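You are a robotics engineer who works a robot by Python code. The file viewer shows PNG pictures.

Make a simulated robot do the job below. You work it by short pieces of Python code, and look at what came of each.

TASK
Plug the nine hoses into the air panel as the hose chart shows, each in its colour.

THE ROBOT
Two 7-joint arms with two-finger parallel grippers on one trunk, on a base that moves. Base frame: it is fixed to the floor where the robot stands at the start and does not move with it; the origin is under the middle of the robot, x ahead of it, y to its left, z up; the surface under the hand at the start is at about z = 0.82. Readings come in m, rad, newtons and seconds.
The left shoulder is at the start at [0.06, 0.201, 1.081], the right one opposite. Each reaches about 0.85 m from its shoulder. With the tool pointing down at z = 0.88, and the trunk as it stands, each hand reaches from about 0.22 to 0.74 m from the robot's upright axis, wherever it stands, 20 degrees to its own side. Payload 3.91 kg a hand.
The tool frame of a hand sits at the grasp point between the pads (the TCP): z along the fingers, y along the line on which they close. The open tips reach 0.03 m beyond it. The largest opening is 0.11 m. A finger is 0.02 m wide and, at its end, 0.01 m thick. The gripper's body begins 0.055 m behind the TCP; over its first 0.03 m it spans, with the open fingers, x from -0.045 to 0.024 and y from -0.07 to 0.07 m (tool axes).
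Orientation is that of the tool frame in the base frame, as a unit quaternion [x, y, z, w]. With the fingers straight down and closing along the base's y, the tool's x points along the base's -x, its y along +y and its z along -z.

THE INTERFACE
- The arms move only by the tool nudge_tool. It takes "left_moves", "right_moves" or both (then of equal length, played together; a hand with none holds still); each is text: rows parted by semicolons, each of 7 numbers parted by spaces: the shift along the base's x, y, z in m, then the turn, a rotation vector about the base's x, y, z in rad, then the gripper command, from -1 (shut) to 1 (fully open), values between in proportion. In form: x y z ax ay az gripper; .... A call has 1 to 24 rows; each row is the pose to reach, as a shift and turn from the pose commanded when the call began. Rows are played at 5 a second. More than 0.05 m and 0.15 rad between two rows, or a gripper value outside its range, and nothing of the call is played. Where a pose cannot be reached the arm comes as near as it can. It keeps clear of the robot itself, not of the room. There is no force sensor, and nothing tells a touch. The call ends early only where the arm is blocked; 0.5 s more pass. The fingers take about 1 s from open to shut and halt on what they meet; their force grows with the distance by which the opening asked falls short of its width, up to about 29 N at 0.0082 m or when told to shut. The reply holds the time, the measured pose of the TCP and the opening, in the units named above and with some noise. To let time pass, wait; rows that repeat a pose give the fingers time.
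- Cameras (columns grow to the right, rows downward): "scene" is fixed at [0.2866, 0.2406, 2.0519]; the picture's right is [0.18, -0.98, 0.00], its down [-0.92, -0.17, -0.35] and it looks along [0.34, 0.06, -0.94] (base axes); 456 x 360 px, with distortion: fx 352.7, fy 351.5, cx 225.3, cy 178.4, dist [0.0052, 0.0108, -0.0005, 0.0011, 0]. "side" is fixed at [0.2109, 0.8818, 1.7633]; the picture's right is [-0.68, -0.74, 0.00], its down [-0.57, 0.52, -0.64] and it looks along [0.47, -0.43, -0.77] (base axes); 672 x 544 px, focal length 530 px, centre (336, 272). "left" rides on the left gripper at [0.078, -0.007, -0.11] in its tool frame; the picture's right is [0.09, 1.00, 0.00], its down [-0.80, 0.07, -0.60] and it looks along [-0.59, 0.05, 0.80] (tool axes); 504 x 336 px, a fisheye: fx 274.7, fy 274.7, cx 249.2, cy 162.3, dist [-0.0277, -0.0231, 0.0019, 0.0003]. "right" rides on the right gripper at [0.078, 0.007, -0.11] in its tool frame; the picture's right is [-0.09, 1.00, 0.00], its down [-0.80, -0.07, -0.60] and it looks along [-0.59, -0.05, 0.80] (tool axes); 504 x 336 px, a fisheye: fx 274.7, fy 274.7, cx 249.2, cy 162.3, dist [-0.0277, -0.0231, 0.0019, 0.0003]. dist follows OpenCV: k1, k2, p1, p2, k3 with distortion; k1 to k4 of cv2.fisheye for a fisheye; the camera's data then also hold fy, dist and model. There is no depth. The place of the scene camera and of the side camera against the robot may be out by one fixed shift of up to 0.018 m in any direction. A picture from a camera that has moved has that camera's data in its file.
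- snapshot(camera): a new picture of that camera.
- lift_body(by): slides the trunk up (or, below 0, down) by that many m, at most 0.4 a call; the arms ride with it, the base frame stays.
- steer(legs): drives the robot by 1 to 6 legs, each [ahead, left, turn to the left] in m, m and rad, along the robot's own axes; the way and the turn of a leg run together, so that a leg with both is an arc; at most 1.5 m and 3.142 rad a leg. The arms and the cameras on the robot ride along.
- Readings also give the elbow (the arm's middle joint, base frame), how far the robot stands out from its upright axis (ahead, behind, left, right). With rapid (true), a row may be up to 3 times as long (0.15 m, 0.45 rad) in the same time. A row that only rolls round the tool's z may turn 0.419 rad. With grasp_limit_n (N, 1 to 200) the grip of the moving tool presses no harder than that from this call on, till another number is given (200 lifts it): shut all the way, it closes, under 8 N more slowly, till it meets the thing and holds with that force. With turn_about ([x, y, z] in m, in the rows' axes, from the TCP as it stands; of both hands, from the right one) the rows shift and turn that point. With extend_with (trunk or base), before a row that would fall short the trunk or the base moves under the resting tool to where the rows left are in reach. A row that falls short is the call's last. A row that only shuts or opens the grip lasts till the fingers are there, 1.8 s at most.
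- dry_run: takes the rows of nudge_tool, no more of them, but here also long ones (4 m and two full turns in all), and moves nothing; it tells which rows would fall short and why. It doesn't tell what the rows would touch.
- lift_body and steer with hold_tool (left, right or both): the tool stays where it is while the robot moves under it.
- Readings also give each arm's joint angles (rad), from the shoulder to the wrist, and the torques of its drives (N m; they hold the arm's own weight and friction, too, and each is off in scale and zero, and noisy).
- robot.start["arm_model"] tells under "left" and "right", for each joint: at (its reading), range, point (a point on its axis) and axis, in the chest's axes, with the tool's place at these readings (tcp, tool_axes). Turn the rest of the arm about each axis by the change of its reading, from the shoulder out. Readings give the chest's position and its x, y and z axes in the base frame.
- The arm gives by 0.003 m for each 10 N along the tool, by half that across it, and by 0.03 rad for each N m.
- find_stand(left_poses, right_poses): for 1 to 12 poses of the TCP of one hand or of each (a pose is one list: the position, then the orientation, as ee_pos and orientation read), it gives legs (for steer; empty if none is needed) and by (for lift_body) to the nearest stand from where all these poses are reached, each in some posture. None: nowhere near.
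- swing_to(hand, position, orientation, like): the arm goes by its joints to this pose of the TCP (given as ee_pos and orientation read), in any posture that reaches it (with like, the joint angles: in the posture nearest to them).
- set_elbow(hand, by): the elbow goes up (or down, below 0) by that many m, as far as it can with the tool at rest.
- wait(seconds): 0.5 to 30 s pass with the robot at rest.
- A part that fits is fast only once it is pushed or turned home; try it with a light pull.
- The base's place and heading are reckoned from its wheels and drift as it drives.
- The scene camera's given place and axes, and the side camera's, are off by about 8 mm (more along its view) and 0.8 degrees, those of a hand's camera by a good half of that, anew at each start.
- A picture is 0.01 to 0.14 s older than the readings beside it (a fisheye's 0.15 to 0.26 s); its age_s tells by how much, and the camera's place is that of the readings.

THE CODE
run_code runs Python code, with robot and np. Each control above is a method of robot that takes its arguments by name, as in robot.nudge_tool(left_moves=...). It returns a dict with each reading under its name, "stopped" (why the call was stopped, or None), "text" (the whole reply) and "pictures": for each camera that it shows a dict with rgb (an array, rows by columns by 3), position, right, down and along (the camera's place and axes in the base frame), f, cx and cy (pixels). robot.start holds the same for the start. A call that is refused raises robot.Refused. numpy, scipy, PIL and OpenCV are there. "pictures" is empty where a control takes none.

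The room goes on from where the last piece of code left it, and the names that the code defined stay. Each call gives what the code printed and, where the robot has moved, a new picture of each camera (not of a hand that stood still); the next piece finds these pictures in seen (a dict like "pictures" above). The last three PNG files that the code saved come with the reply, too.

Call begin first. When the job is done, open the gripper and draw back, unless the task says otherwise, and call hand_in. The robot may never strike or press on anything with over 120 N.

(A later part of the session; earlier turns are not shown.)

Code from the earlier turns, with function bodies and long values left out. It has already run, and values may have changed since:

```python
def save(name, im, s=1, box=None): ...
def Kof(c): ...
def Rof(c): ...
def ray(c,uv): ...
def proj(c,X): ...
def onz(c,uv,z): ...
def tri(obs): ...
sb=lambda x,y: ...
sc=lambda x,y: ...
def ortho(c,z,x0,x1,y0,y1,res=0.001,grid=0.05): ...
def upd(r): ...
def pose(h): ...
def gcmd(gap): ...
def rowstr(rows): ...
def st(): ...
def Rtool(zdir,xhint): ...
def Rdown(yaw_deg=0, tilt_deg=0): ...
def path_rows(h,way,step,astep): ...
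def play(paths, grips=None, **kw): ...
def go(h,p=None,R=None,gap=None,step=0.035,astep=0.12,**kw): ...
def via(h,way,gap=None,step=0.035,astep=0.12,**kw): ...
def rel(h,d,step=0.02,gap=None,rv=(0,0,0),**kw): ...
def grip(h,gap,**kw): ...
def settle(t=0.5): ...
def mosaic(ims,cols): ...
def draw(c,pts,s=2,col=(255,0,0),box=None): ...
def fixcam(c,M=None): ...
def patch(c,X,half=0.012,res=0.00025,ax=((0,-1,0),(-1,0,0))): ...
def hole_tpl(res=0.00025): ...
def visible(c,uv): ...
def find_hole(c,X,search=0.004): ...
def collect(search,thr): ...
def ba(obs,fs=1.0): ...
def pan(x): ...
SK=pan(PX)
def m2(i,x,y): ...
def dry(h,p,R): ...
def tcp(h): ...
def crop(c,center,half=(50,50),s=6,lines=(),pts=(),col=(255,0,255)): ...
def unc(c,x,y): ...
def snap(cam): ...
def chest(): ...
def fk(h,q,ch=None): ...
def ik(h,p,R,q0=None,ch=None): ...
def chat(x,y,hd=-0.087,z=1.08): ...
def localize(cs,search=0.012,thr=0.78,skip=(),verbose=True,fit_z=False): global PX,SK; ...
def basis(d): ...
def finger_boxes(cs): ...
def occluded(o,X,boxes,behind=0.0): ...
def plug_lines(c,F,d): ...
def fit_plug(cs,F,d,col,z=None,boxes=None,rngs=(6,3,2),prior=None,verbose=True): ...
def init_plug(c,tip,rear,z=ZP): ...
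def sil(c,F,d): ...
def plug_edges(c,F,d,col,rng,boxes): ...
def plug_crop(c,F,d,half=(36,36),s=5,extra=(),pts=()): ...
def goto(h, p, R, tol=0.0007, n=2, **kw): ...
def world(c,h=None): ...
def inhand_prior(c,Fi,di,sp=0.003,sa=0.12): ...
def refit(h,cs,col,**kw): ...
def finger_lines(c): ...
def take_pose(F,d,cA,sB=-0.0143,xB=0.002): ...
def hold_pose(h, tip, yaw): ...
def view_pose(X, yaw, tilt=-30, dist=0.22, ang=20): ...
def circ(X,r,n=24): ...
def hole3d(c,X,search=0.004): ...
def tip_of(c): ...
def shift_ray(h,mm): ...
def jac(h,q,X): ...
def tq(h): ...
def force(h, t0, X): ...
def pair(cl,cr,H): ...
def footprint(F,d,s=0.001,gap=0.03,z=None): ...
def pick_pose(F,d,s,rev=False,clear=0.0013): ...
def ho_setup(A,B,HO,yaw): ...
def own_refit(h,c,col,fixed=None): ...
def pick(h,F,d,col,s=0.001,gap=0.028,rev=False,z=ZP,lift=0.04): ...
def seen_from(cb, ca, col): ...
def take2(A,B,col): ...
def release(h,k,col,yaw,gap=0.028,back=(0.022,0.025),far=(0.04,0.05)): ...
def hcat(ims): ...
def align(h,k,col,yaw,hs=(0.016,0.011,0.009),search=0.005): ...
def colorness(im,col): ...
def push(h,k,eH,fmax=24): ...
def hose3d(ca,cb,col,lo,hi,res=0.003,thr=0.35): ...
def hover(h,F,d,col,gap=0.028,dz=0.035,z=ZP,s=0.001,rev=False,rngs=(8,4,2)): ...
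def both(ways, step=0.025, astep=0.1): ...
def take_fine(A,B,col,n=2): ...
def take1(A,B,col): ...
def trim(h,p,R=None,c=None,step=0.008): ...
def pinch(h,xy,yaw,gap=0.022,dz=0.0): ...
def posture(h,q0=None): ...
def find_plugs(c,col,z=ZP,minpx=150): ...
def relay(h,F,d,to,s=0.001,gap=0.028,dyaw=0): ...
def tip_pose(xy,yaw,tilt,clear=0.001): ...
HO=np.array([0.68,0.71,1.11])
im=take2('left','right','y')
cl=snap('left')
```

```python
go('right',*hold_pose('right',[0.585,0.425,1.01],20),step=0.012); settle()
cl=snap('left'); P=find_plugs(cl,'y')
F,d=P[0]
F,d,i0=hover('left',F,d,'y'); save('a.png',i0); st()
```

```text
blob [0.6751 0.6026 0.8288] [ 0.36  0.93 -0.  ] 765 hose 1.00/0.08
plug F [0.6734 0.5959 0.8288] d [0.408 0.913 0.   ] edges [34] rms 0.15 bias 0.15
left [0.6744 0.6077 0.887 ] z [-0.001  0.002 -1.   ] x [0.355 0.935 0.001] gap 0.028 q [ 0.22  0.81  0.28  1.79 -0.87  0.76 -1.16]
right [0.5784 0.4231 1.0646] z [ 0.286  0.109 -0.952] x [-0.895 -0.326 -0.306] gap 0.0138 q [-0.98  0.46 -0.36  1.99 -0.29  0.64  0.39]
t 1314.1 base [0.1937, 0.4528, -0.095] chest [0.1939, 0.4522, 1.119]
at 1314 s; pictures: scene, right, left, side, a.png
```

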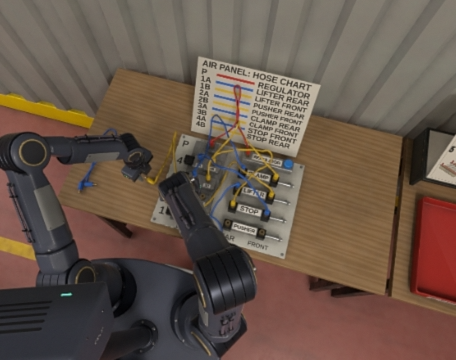

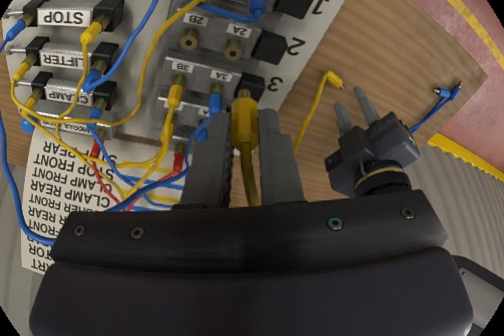

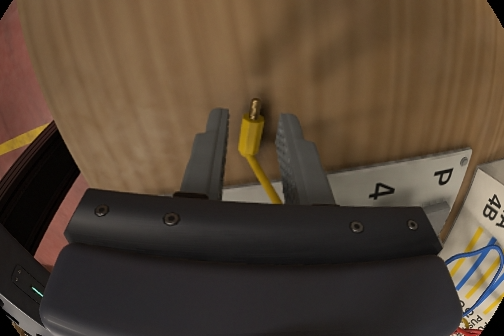

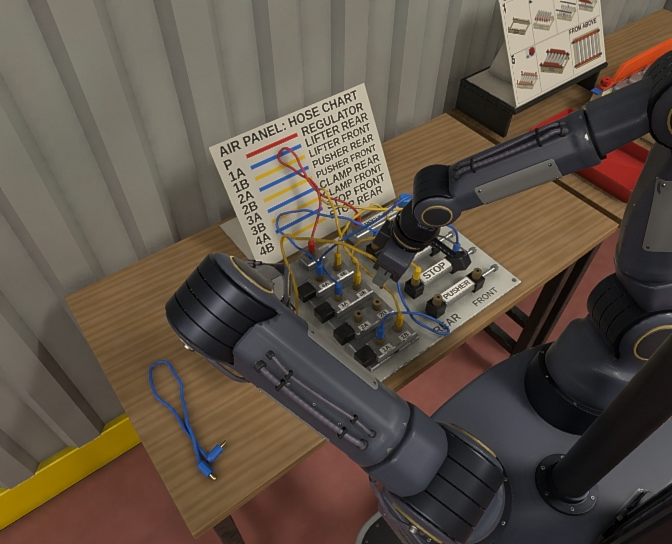

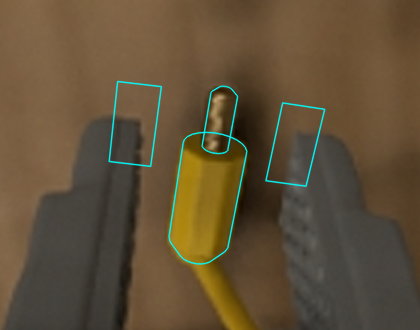

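```python
i1=pick('left',F,d,'y'); save('b.png',i1)
```

```text
plug F [0.6743 0.5972 0.8288] d [0.41  0.912 0.   ] edges [34] rms 0.17 bias 0.01
err mm [0.9 1.6 0.8] force [-0.4  0.2  1. ]
own refit mm [-1.05  0.19 -0.  ]
gap 0.0139 in hand [-0.002   0.0002  0.0226]
at 1320 s; pictures: scene, left, side, b.png
```

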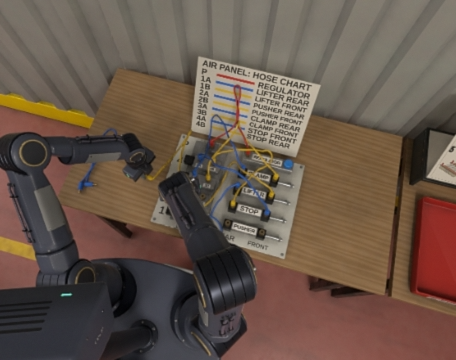

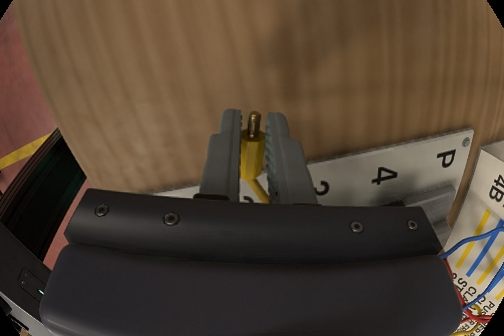

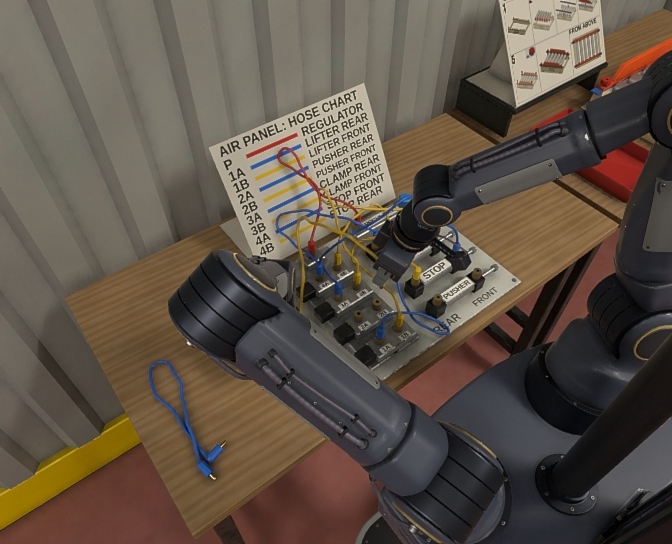

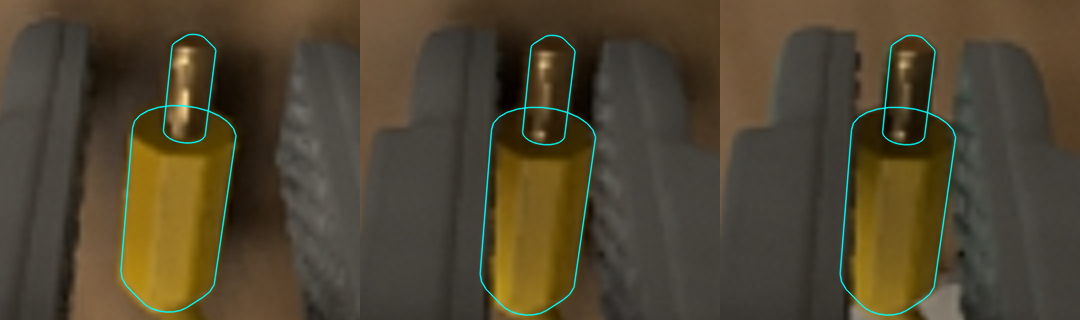

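```python
both([{'left':([0.66,0.70,1.03],Rdown(-100)),'right':hold_pose('right',[0.58,0.41,1.08],15)},
      {'left':([0.62,0.71,1.16],Rdown(-95)),'right':hold_pose('right',[0.56,0.35,1.10],5)}])
k='PF'
both([{'left':([0.58,0.51,1.16],Rdown(-95)),'right':hold_pose('right',[0.535,0.155,1.08],0)},
      {'left':([0.58,0.49,1.12],Rdown(-95)),'right':hold_pose('right',SK[k]+[-0.005,0,0.05],0)}])
eH,i0=align('right',k,'y',0); save('a.png',i0); print(eH); st()
```

```text
own refit mm [ 0.3  -0.18  0.13]
hole off [2.1 0.6 0. ] score 0.84 rel [ -0.3   0.5 -17.6] lean [ 0.001  0.003 -1.   ]
hole off [ 0.9 -0.   0. ] score 0.84 rel [ -1.    0.1 -16.2] lean [ 0.001  0.003 -1.   ]
hole off [0.8 1.6 0. ] score 0.84 rel [ -0.6   0.5 -15.3] lean [ 0.     0.003 -1.   ]
(array([-0.    ,  0.0001, -0.0081]), array([0.5403, 0.1558, 0.8829]))
left [0.5787 0.4895 1.1215] z [ 0.     0.006 -1.   ] x [0.092 0.996 0.006] gap 0.0139 q [-0.04  0.39  0.63  1.81 -0.53  1.29 -0.69]
right [0.5311 0.1556 0.9482] z [ 0.306  0.005 -0.952] x [-0.952 -0.003 -0.306] gap 0.0138 q [-0.31  0.37 -0.61  2.34 -0.12  0.11 -0.26]
t 1332.2 base [0.1937, 0.4528, -0.095] chest [0.1926, 0.4528, 1.1202]
at 1332 s; pictures: scene, right, left, side, a.png
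```

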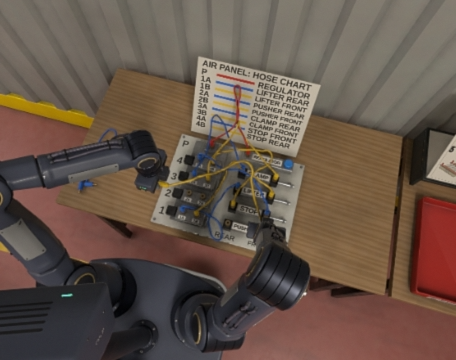

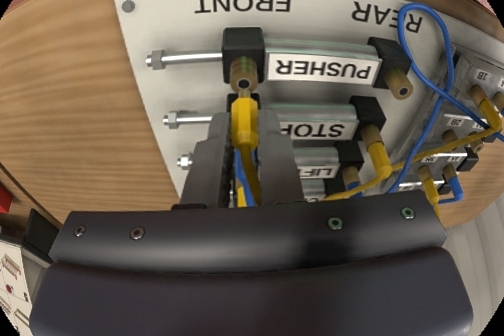

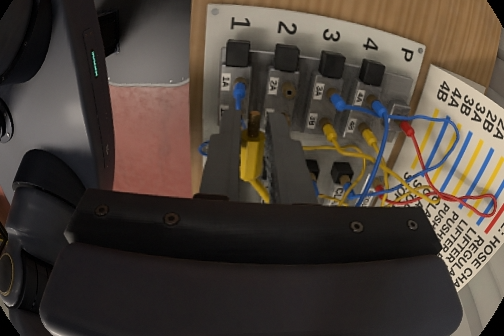

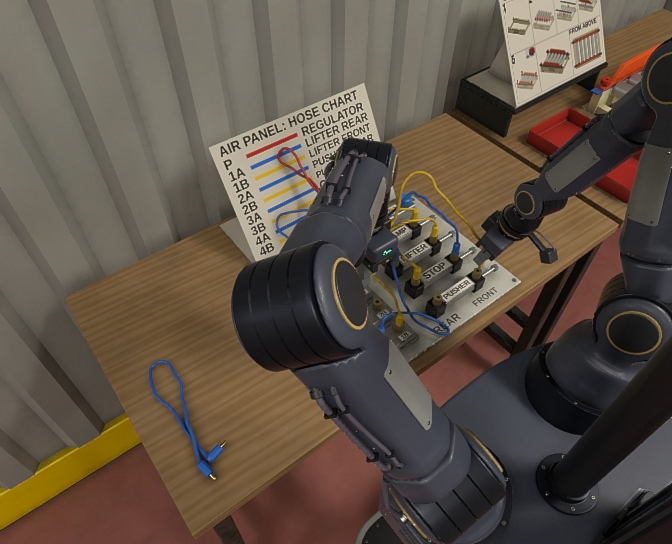

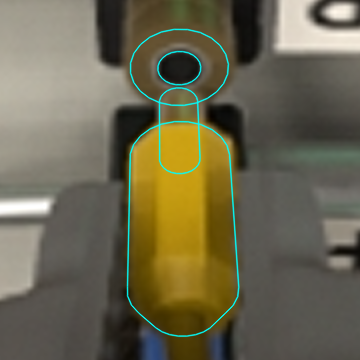

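```python
ok,i1=push('right',k,eH); save('a.png',i1)
if ok:
    r=release('right',k,'y',0,far=(0.025,0.05)); save('b.png',r)
    rel('right',[0,0,0.07]); go('right',[0.52,0.21,1.16],Rdown(-20,10)); posture('right'); settle()
st()
```

```text
-4:-4.1/-1N -8:-6.6/-2N -14:-10.9/-8N -17:-11.3/-12N -20:-16.2/-12N -23:-16.6/-18N -26:-16.9/-26N lateral [0.7 1. ]
eased [-3.1  0.4 -1.6] seat depth -16.8 OK
posture right [-0.169, 0.103, 0.037, 1.799, -0.258, 1.48, 0.543]
left [0.5792 0.4902 1.1225] z [ 0.     0.006 -1.   ] x [0.092 0.996 0.006] gap 0.0139 q [-0.04  0.39  0.63  1.81 -0.53  1.29 -0.69]
right [0.5204 0.2115 1.1605] z [-0.167  0.063 -0.984] x [-0.926  0.333  0.179] gap 0.0276 q [-0.17  0.1   0.04  1.8  -0.26  1.48  0.54]
t 1346.6 base [0.1937, 0.4528, -0.095] chest [0.1931, 0.4517, 1.119]
at 1347 s; pictures: scene, right, side, a.png, b.png
```

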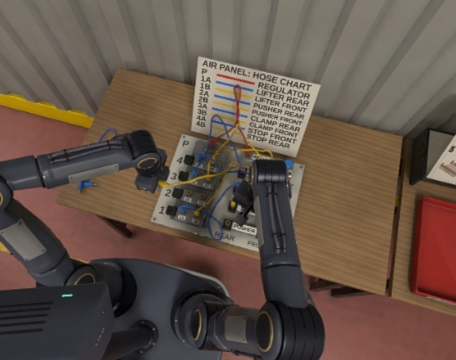

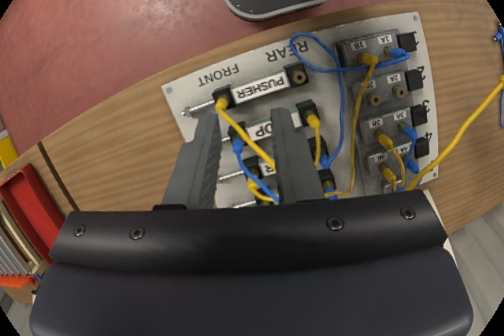

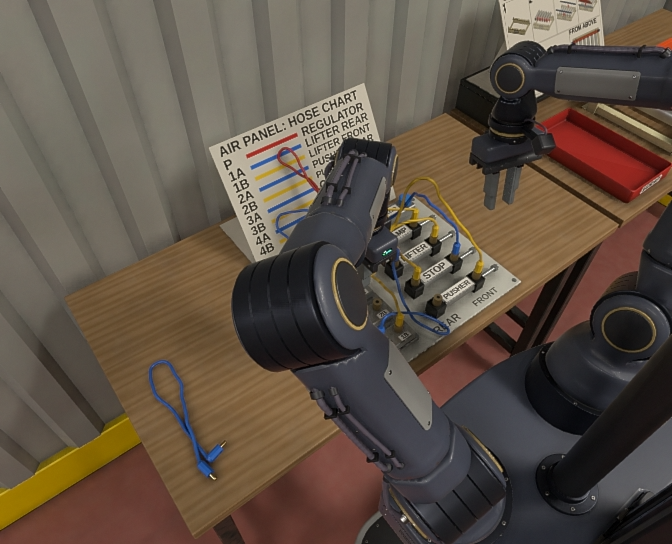

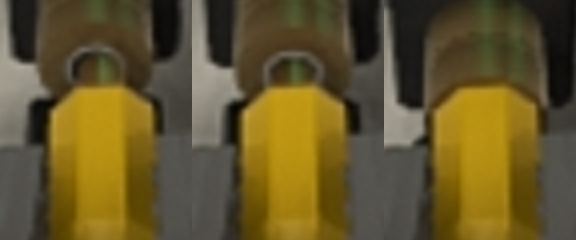

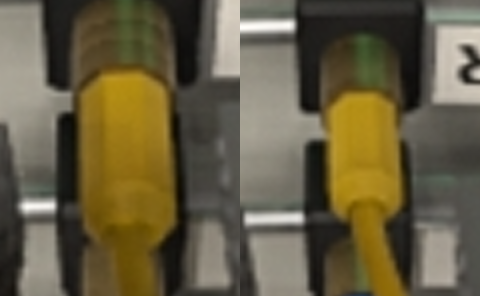

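```python
HO=np.array([0.61,0.53,1.11])
im=ho_setup('left','right',HO,-95); save('b.png',im)
```

```text
at 1351 s; pictures: scene, right, left, side, b.png
```

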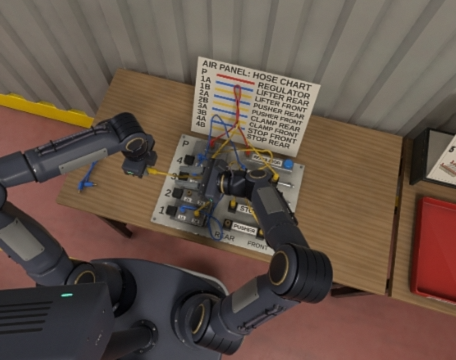

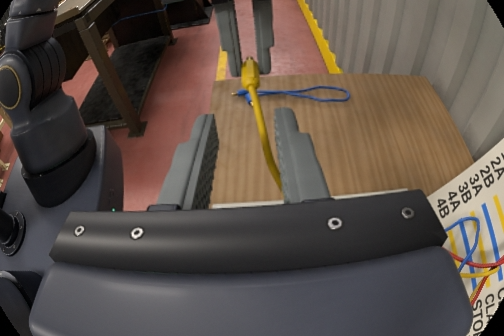

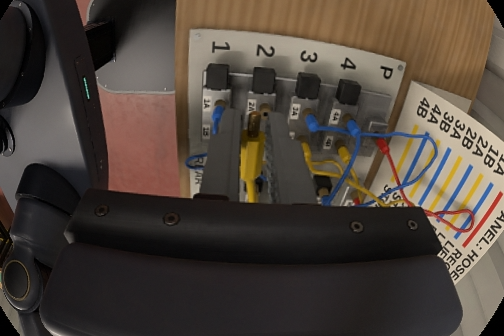

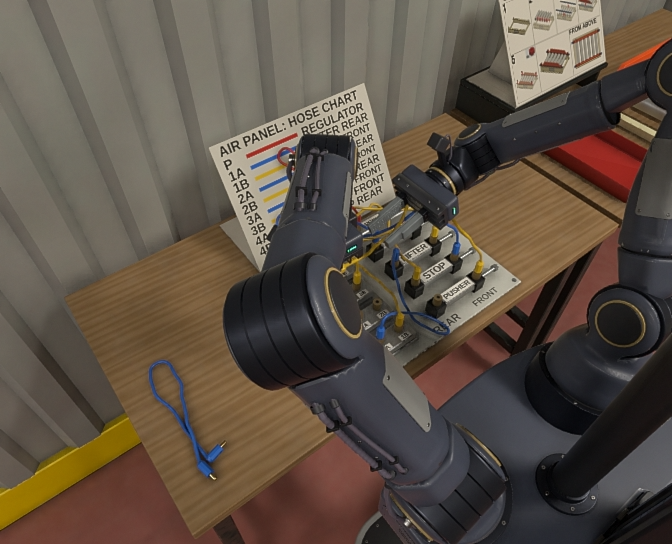

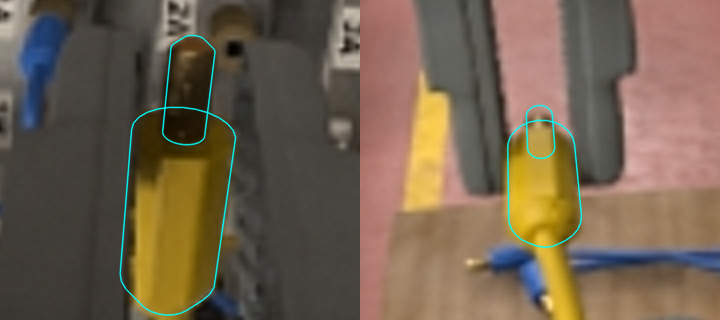

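```python
im=take1('left','right','y'); save('a.png',im)
```

```text
seen shift mm [-0. -0.  1.]
B off mm [-0.3 -1.2  4.4]
seen shift mm [-0.  -1.4  2.4]
B off mm [-1.   0.   1.2]
seen shift mm [-0.  -1.4  1.7]
B off mm [-0.1  0.2 -0.9]
in B [ 5.8921  0.     40.7664]
at 1358 s; pictures: scene, right, side, a.png
```

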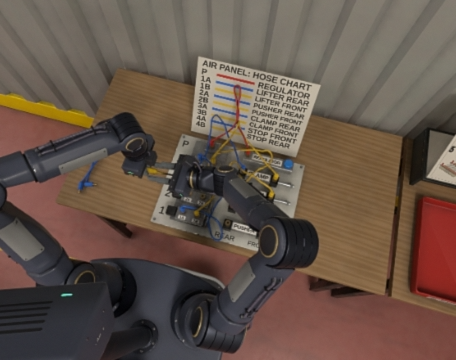

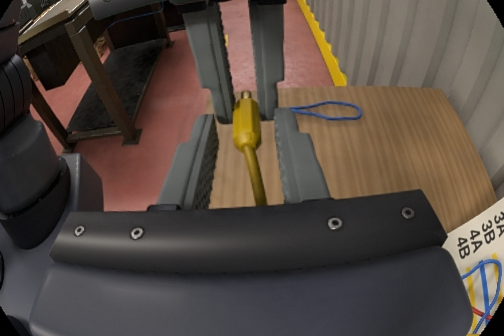

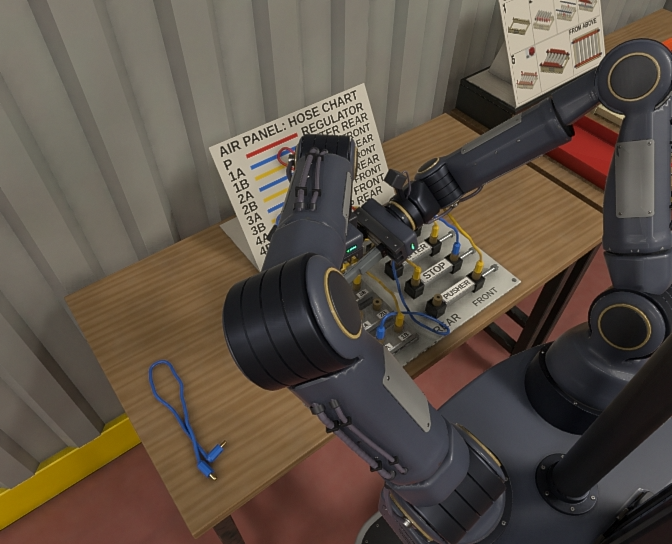

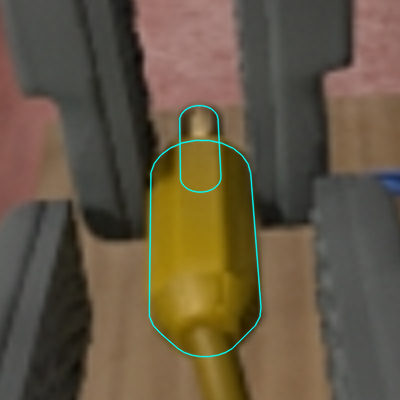

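```python
im=take2('left','right','y'); save('a.png',im)
go('left',[0.56,0.80,1.15],Rdown(-50)); posture('left')
k='2B'; yaw=-75
via('right',[hold_pose('right',SK[k]+[-0.005,0.04,0.15],-80),hold_pose('right',SK[k]+[-0.003,0.02,0.07],yaw)],step=0.02); settle()
st()
```

```text
gap 0.0137
own refit mm [ 0.73 -1.    0.28]
(array([ 0.0066, -0.001 ,  0.041 ]), array([0.3093, 0.    , 0.951 ]))
left [0.5577 0.8001 1.1499] z [ 0.001  0.002 -1.   ] x [-0.644  0.765  0.001] gap 0.0696 q [ 0.56 -0.07  0.24  1.82 -0.33  1.29 -1.02]
right [0.6263 0.4036 1.0087] z [ 0.081 -0.295 -0.952] x [-0.251  0.918 -0.306] gap 0.0137 q [-0.94  0.85 -0.43  1.65 -0.32  1.    2.01]
t 1369.9 base [0.1937, 0.4528, -0.095] chest [0.1931, 0.4536, 1.1204]
at 1370 s; pictures: scene, right, left, side, a.png
```

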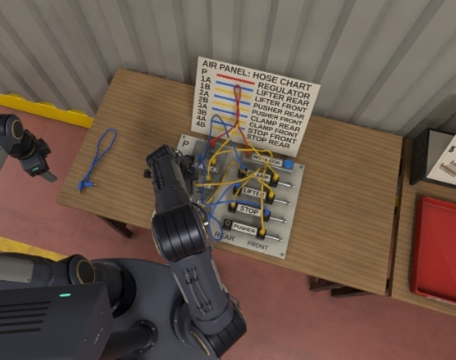

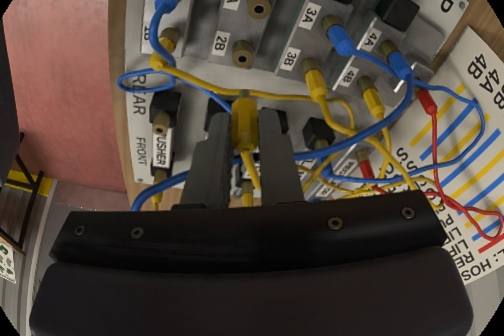

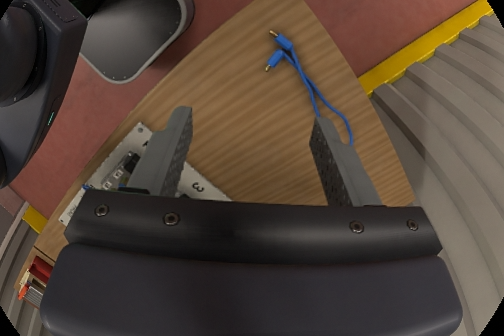

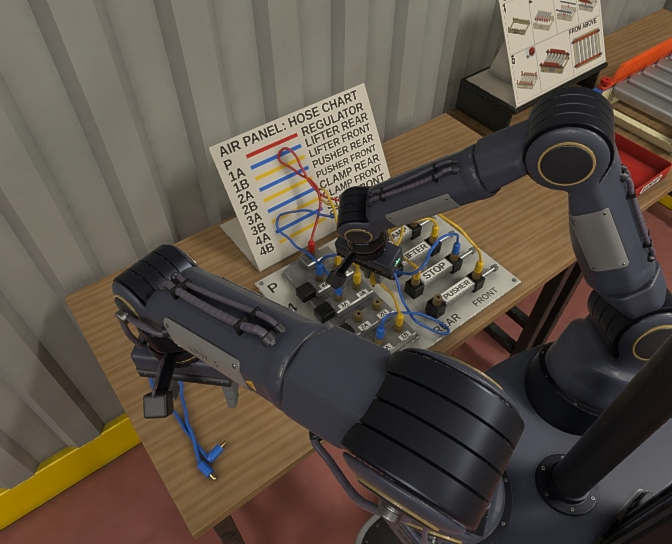

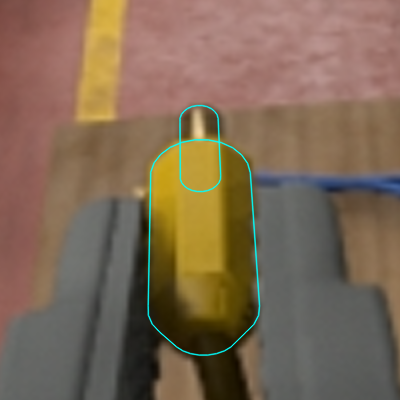

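```python
go('right',*hold_pose('right',SK[k]+[-0.002,0.012,0.022],yaw),step=0.012)
eH,i0=align('right',k,'y',yaw); save('a.png',i0); print(eH)
```

```text
own refit mm [0.08 0.26 0.06]
hole off [0.9 1.9 0. ] score 0.85 rel [ -1.7   1.  -15.7] lean [-0.001  0.002 -1.   ]
hole off [-0.8  0.7  0. ] score 0.86 rel [ -1.3   1.3 -16.4] lean [-0.003 -0.    -1.   ]
hole off [-0.7 -0.9  0. ] score 0.85 rel [ -1.   -0.5 -18. ] lean [-0. -0. -1.]
(array([ 0.0003, -0.0008, -0.0101]), array([0.6284, 0.3781, 0.8829]))
at 1375 s; pictures: scene, right, side, a.png
```

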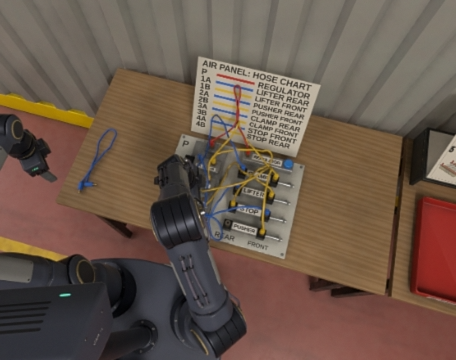

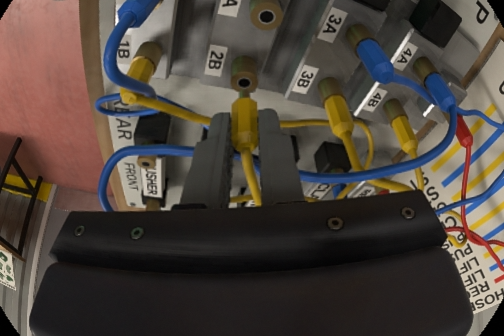

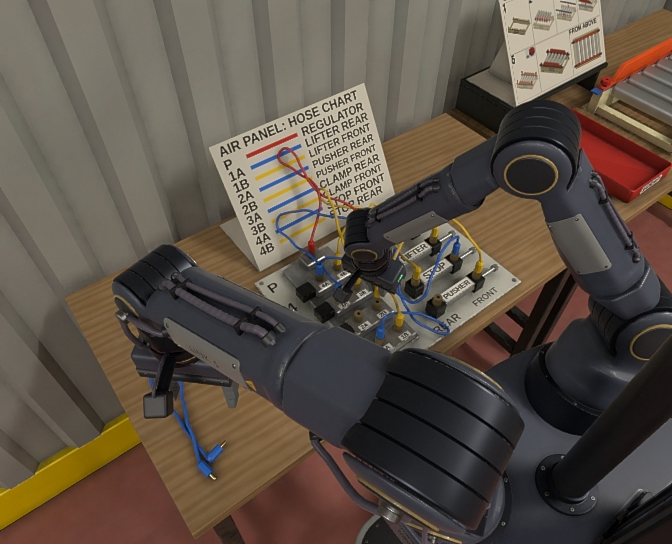

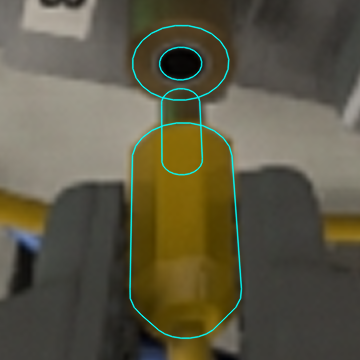

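```python
ok,i1=push('right',k,eH); save('a.png',i1)
if ok:
    r=release('right',k,'y',yaw); save('b.png',r)
    rel('right',[0,0.01,0.09])
    via('right',[([0.58,0.40,1.15],Rdown(-50,0)),([0.53,0.25,1.15],Rdown(-10,5))],gap=0.11); posture('right'); settle()
    cr=snap('right'); save('c.png',cr['rgb'],2)
st()
```

```text
-4:-4.4/-1N -8:-8.2/-3N -14:-11.9/-11N -17:-13.1/-10N -20:-15.4/-15N -23:-15.4/-23N -26:-16.6/-30N lateral [4.4 3.8]
eased [ 0.1  3.  -3.9] seat depth -16.0 OK
left [0.5583 0.7981 1.1518] z [ 0.001  0.002 -1.   ] x [-0.644  0.765  0.001] gap 0.0696 q [ 0.56 -0.07  0.24  1.82 -0.33  1.29 -1.02]
right [0.528  0.2493 1.1478] z [-0.083  0.017 -0.996] x [-0.981  0.175  0.084] gap 0.1096 q [-0.58  0.13 -0.27  1.86 -0.27  1.35  0.48]
t 1389.3 base [0.1937, 0.4528, -0.095] chest [0.1912, 0.4529, 1.1189]
at 1389 s; pictures: scene, right, side, a.png, b.png, c.png
```

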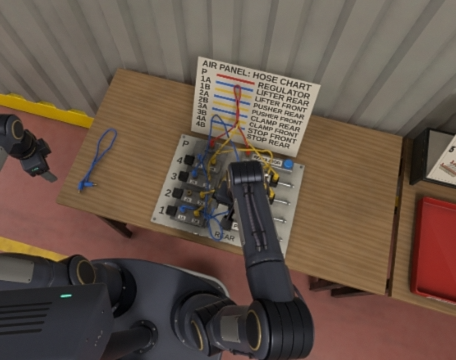

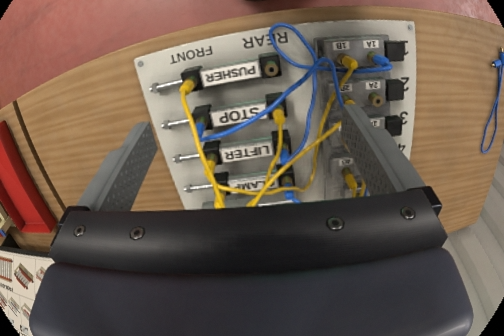

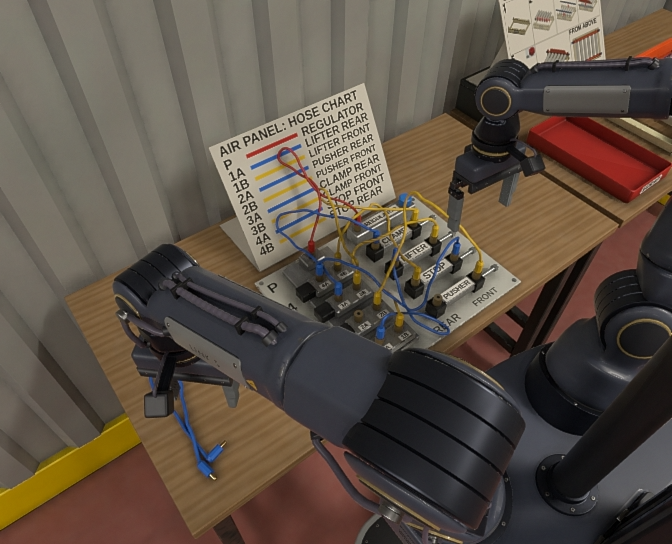

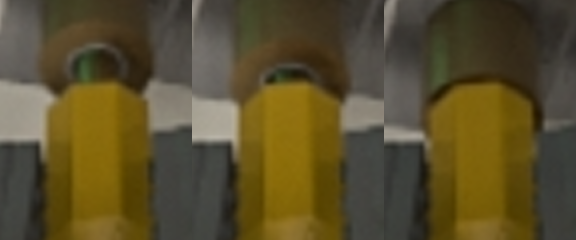

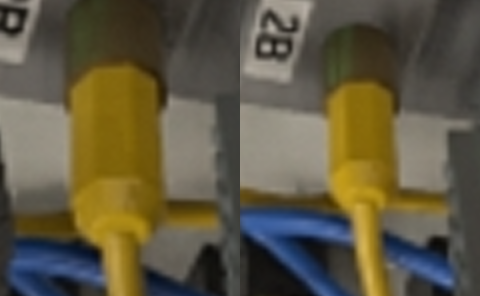

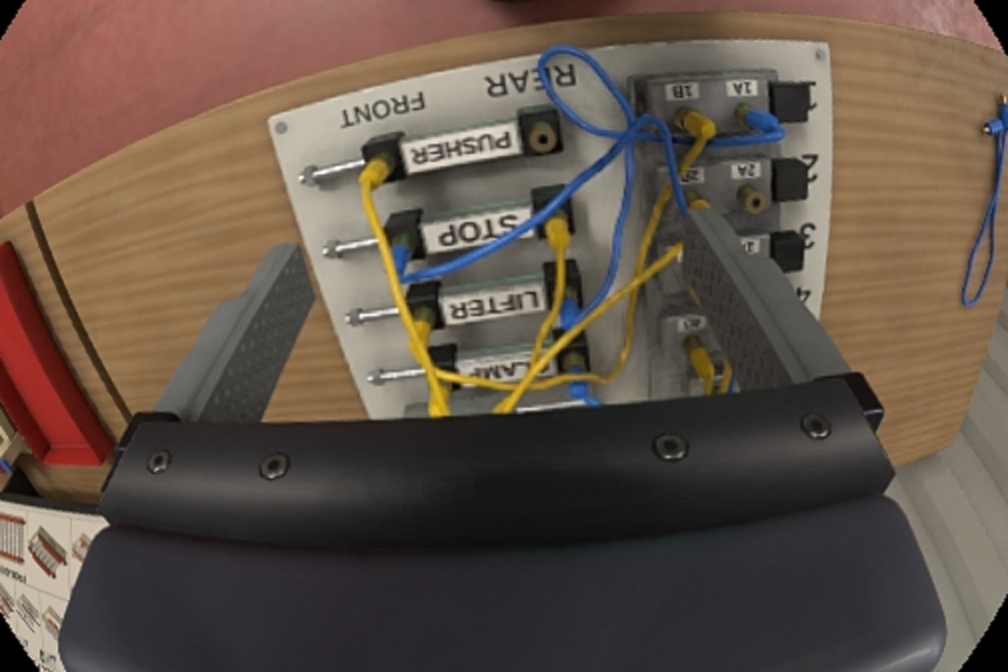

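```python
go('right',[0.54,0.22,1.15],Rdown(-20,10),gap=0.032); posture('right')
go('left',[0.61,0.80,0.95],Rdown(0),gap=0.07); settle()
cl=snap('left'); P=find_plugs(cl,'b')
save('a.png',ortho(cl,0.828,0.52,0.78,0.68,0.92,0.0004))
```

```text
posture right [-0.145, 0.175, 0.075, 1.754, -0.271, 1.456, 0.565]
blob [0.6176 0.7926 0.8288] [ 0.13 -0.99 -0.  ] 531 hose 1.00/0.00
blob [0.5923 0.831  0.8288] [-0.99 -0.12  0.  ] 418 hose 1.00/0.00
at 1394 s; pictures: scene, right, left, side, a.png
```

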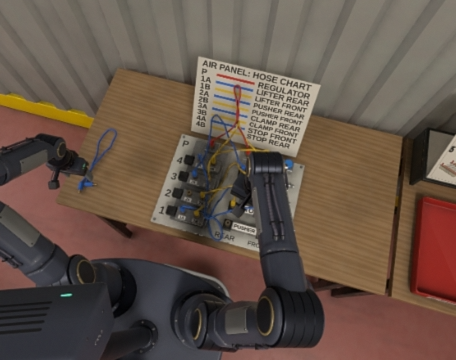

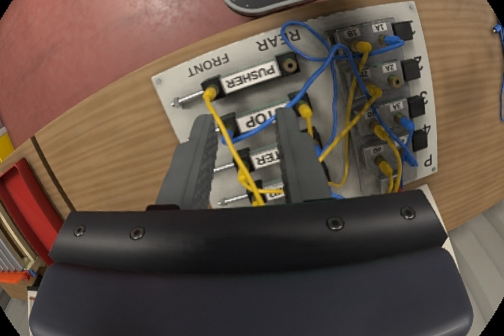

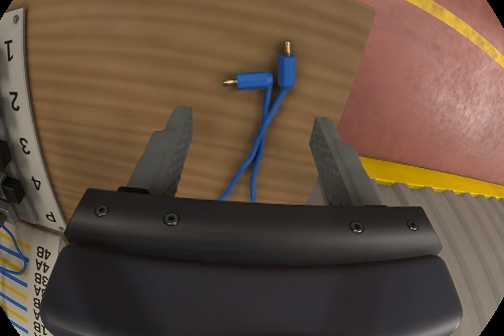

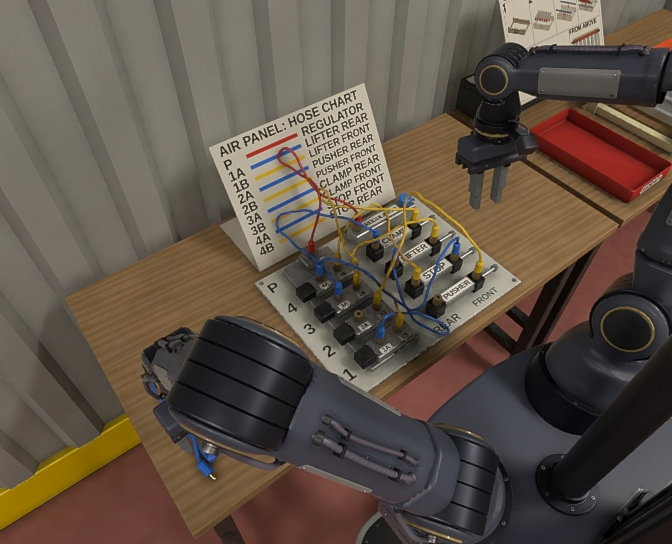

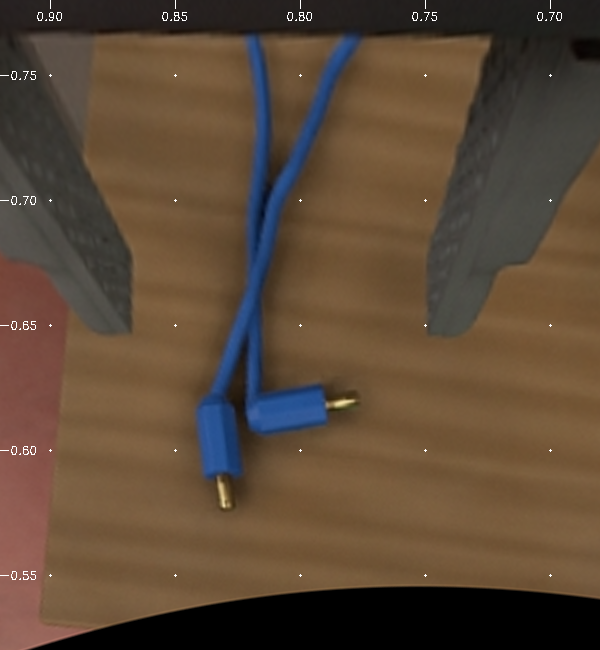

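```python
F,d=P[1]
F,d,i0=hover('left',F,d,'b',s=0.002); save('a.png',i0)
```

```text
plug F [0.5888 0.8304 0.8288] d [-0.993 -0.12   0.   ] edges [34] rms 0.07 bias 0.15
at 1396 s; pictures: scene, left, side, a.png
```

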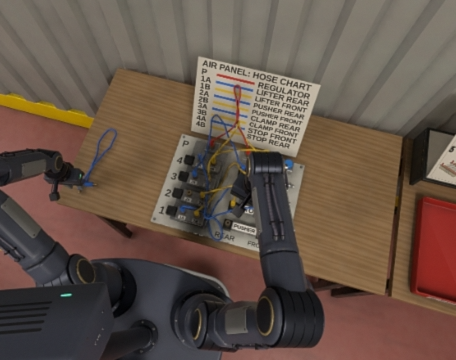

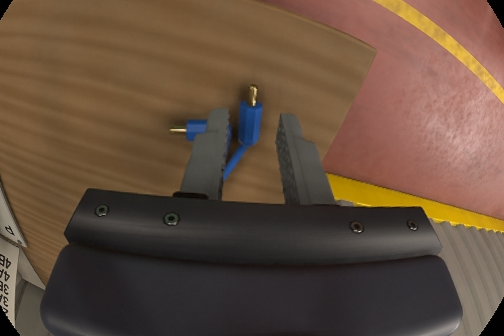

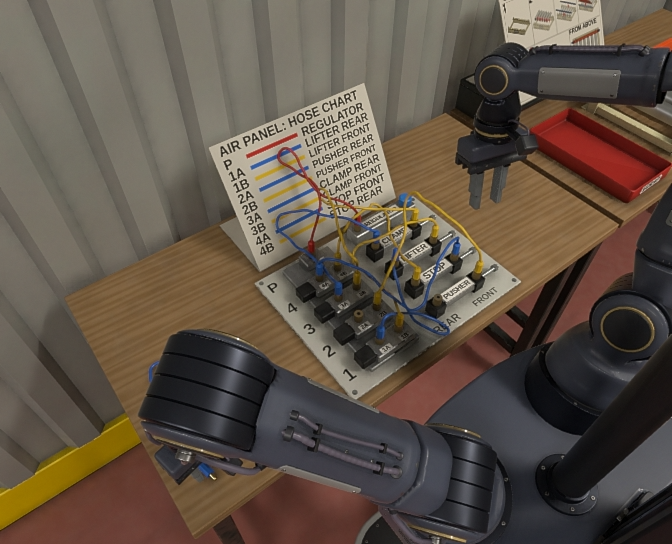

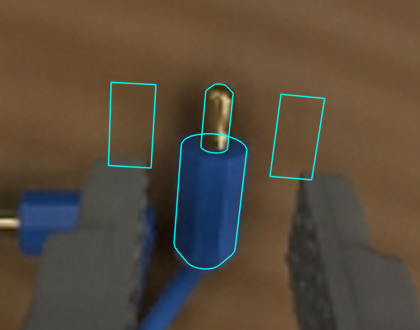

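```python
i1=pick('left',F,d,'b'); save('b.png',i1)
via('left',[([0.60,0.79,0.98],Rdown(-5)),([0.63,0.74,1.08],Rdown(-45)),([0.66,0.71,1.13],Rdown(-90))],step=0.018,astep=0.08)
HO=np.array([0.66,0.70,1.11])
im=ho_setup('left','right',HO,-95)
save('a.png',im); st()
```

```text
plug F [0.5873 0.8314 0.8288] d [-0.993 -0.121  0.   ] edges [34] rms 0.12 bias 0.15
err mm [ 0.4 -1.2 -0.3] force [ 0.1 -0.1 -1.2]
own refit mm [-0.36  0.36 -0.  ]
gap 0.0138 in hand [-0.0014  0.0004  0.0219]
left [0.661  0.6998 1.1315] z [ 0.  0. -1.] x [0.081 0.997 0.   ] gap 0.0138 q [ 0.44  0.28  0.52  1.62 -0.5   1.33 -1.36]
right [0.6483 0.572  1.1444] z [ 0.085  0.947 -0.31 ] x [0.031 0.308 0.951] gap 0.0328 q [-0.16  0.74  0.42  1.71  1.09  0.61  1.09]
t 1411.7 base [0.1937, 0.4528, -0.095] chest [0.194, 0.4538, 1.1196]
at 1412 s; pictures: scene, right, left, side, b.png, a.png
```

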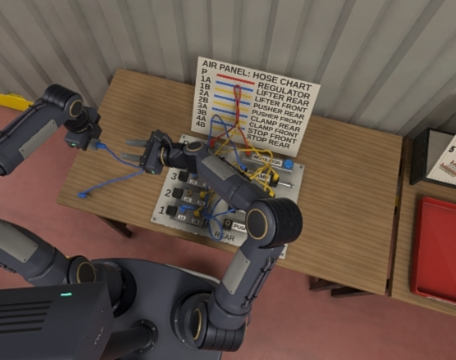

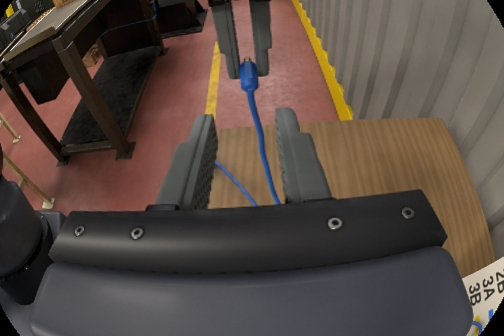

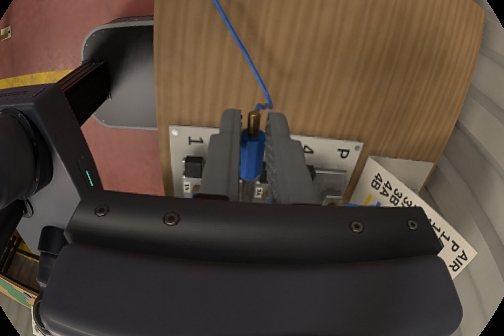

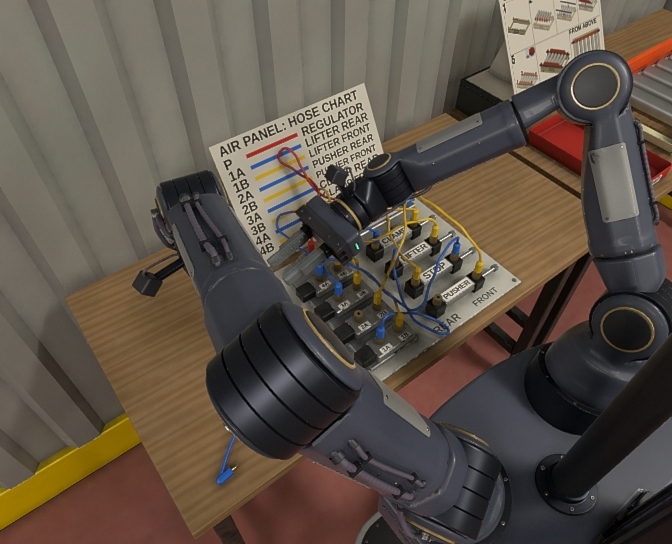

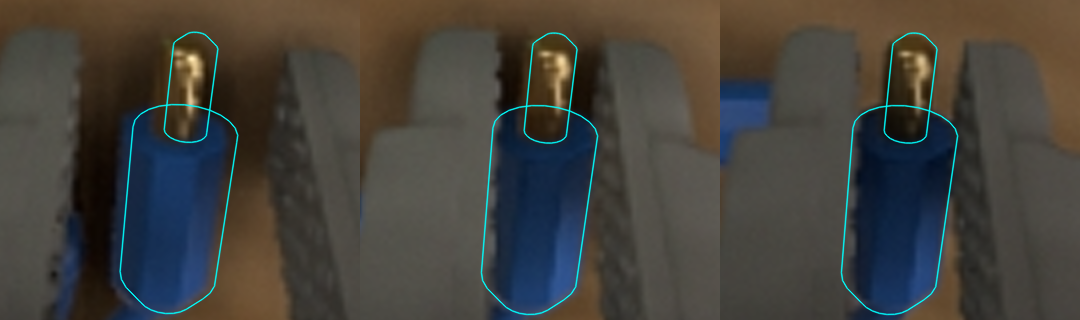

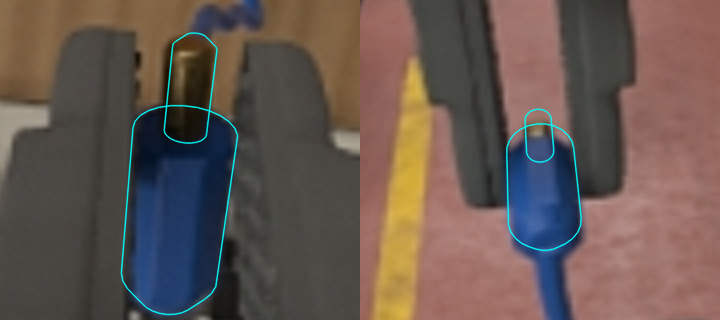

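```python
im=take1('left','right','b'); save('a.png',im)
```

```text
seen shift mm [-0.  -1.2  2.1]
B off mm [-1.3 -1.   5. ]
seen shift mm [-0.  -0.   2.5]
B off mm [-1.2  0.8  1.7]
seen shift mm [-0.  -2.4  2.6]
B off mm [-0.7 -0.5  0.2]
in B [ 5.7287  0.     41.7076]
at 1419 s; pictures: scene, right, side, a.png
```

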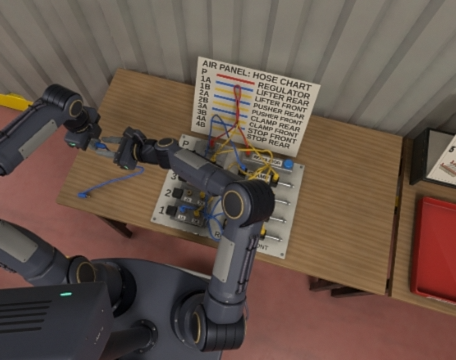

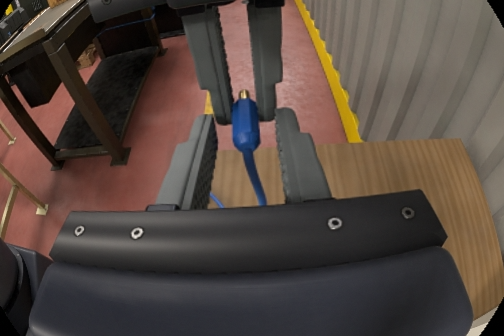

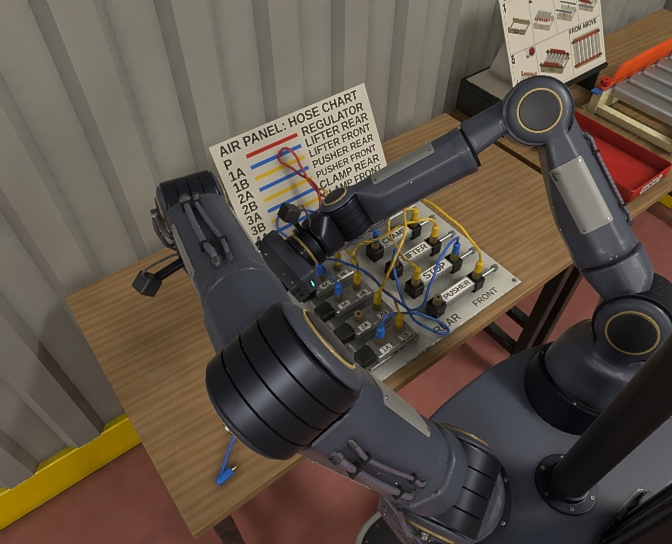

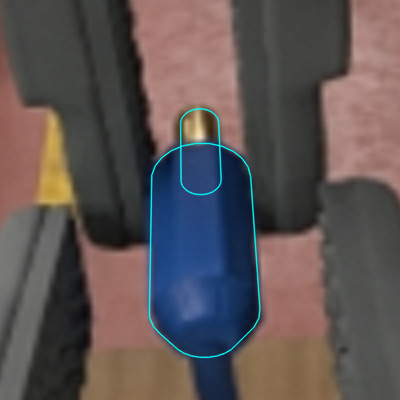

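```python
im=take2('left','right','b'); save('a.png',im)
go('left',[0.62,0.86,1.12],Rdown(-60),gap=0.06)
via('right',[hold_pose('right',[0.64,0.60,1.06],-50),hold_pose('right',[0.60,0.53,1.04],0),hold_pose('right',[0.59,0.46,1.03],10)],step=0.02)
go('left',[0.63,0.76,1.0],Rdown(-30)); settle()
cl=snap('left'); P=find_plugs(cl,'b'); st()
```

```text
gap 0.014
own refit mm [ 0.62 -0.96  0.23]
(array([ 0.0063, -0.001 ,  0.0419]), array([0.3102, 0.    , 0.9507]))
blob [0.586  0.7667 0.8288] [-0.17  0.99  0.  ] 372 hose 1.00/0.00
left [0.6297 0.7617 0.9989] z [-0.009 -0.002 -1.   ] x [-0.865  0.502  0.007] gap 0.0597 q [ 0.49  0.35  0.23  1.87 -0.53  0.91 -0.38]
right [0.5833 0.4601 1.0865] z [ 0.307  0.054 -0.95 ] x [-0.937 -0.161 -0.311] gap 0.014 q [-0.98  0.5  -0.24  1.87 -0.41  0.77  0.74]
t 1433.3 base [0.1937, 0.4528, -0.095] chest [0.1936, 0.4526, 1.1195]
at 1433 s; pictures: scene, right, left, side, a.png
```

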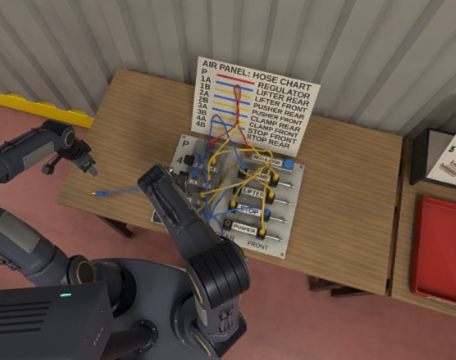

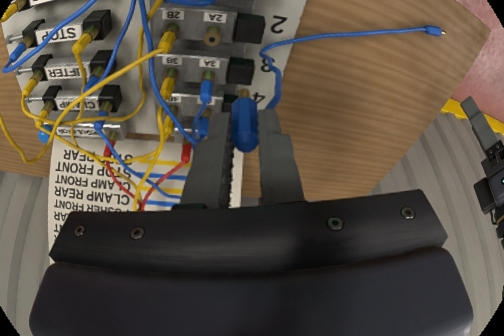

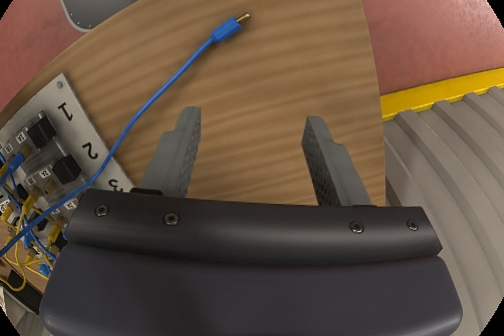

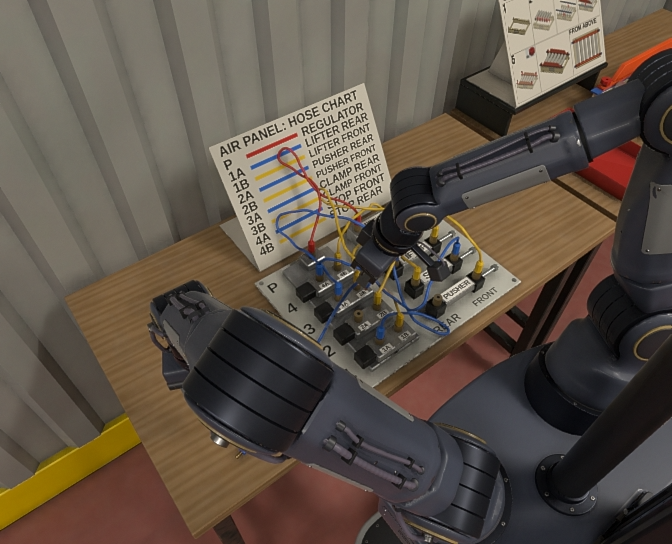

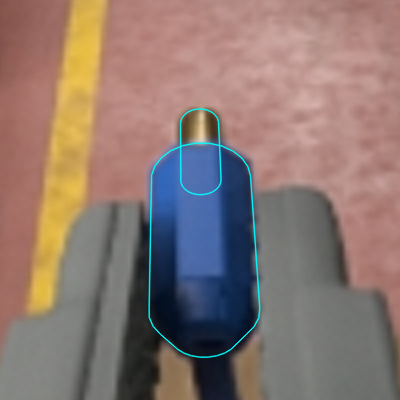

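```python
F,d=P[0]
F,d,i0=hover('left',F,d,'b'); save('a.png',i0)
i1=pick('left',F,d,'b'); save('b.png',i1)
```

```text
plug F [0.5845 0.7687 0.8288] d [-0.174  0.985  0.   ] edges [34] rms 0.08 bias -0.05
plug F [0.5848 0.7686 0.8288] d [-0.17   0.985  0.   ] edges [34] rms 0.08 bias 0.06
err mm [-0.6 -2.1 -1.3] force [-0.2 -0.1  0.2]
own refit mm [0.4  0.14 0.  ]
gap 0.0137 in hand [-0.0006  0.0001  0.0217]
at 1442 s; pictures: scene, left, side, a.png, b.png
```

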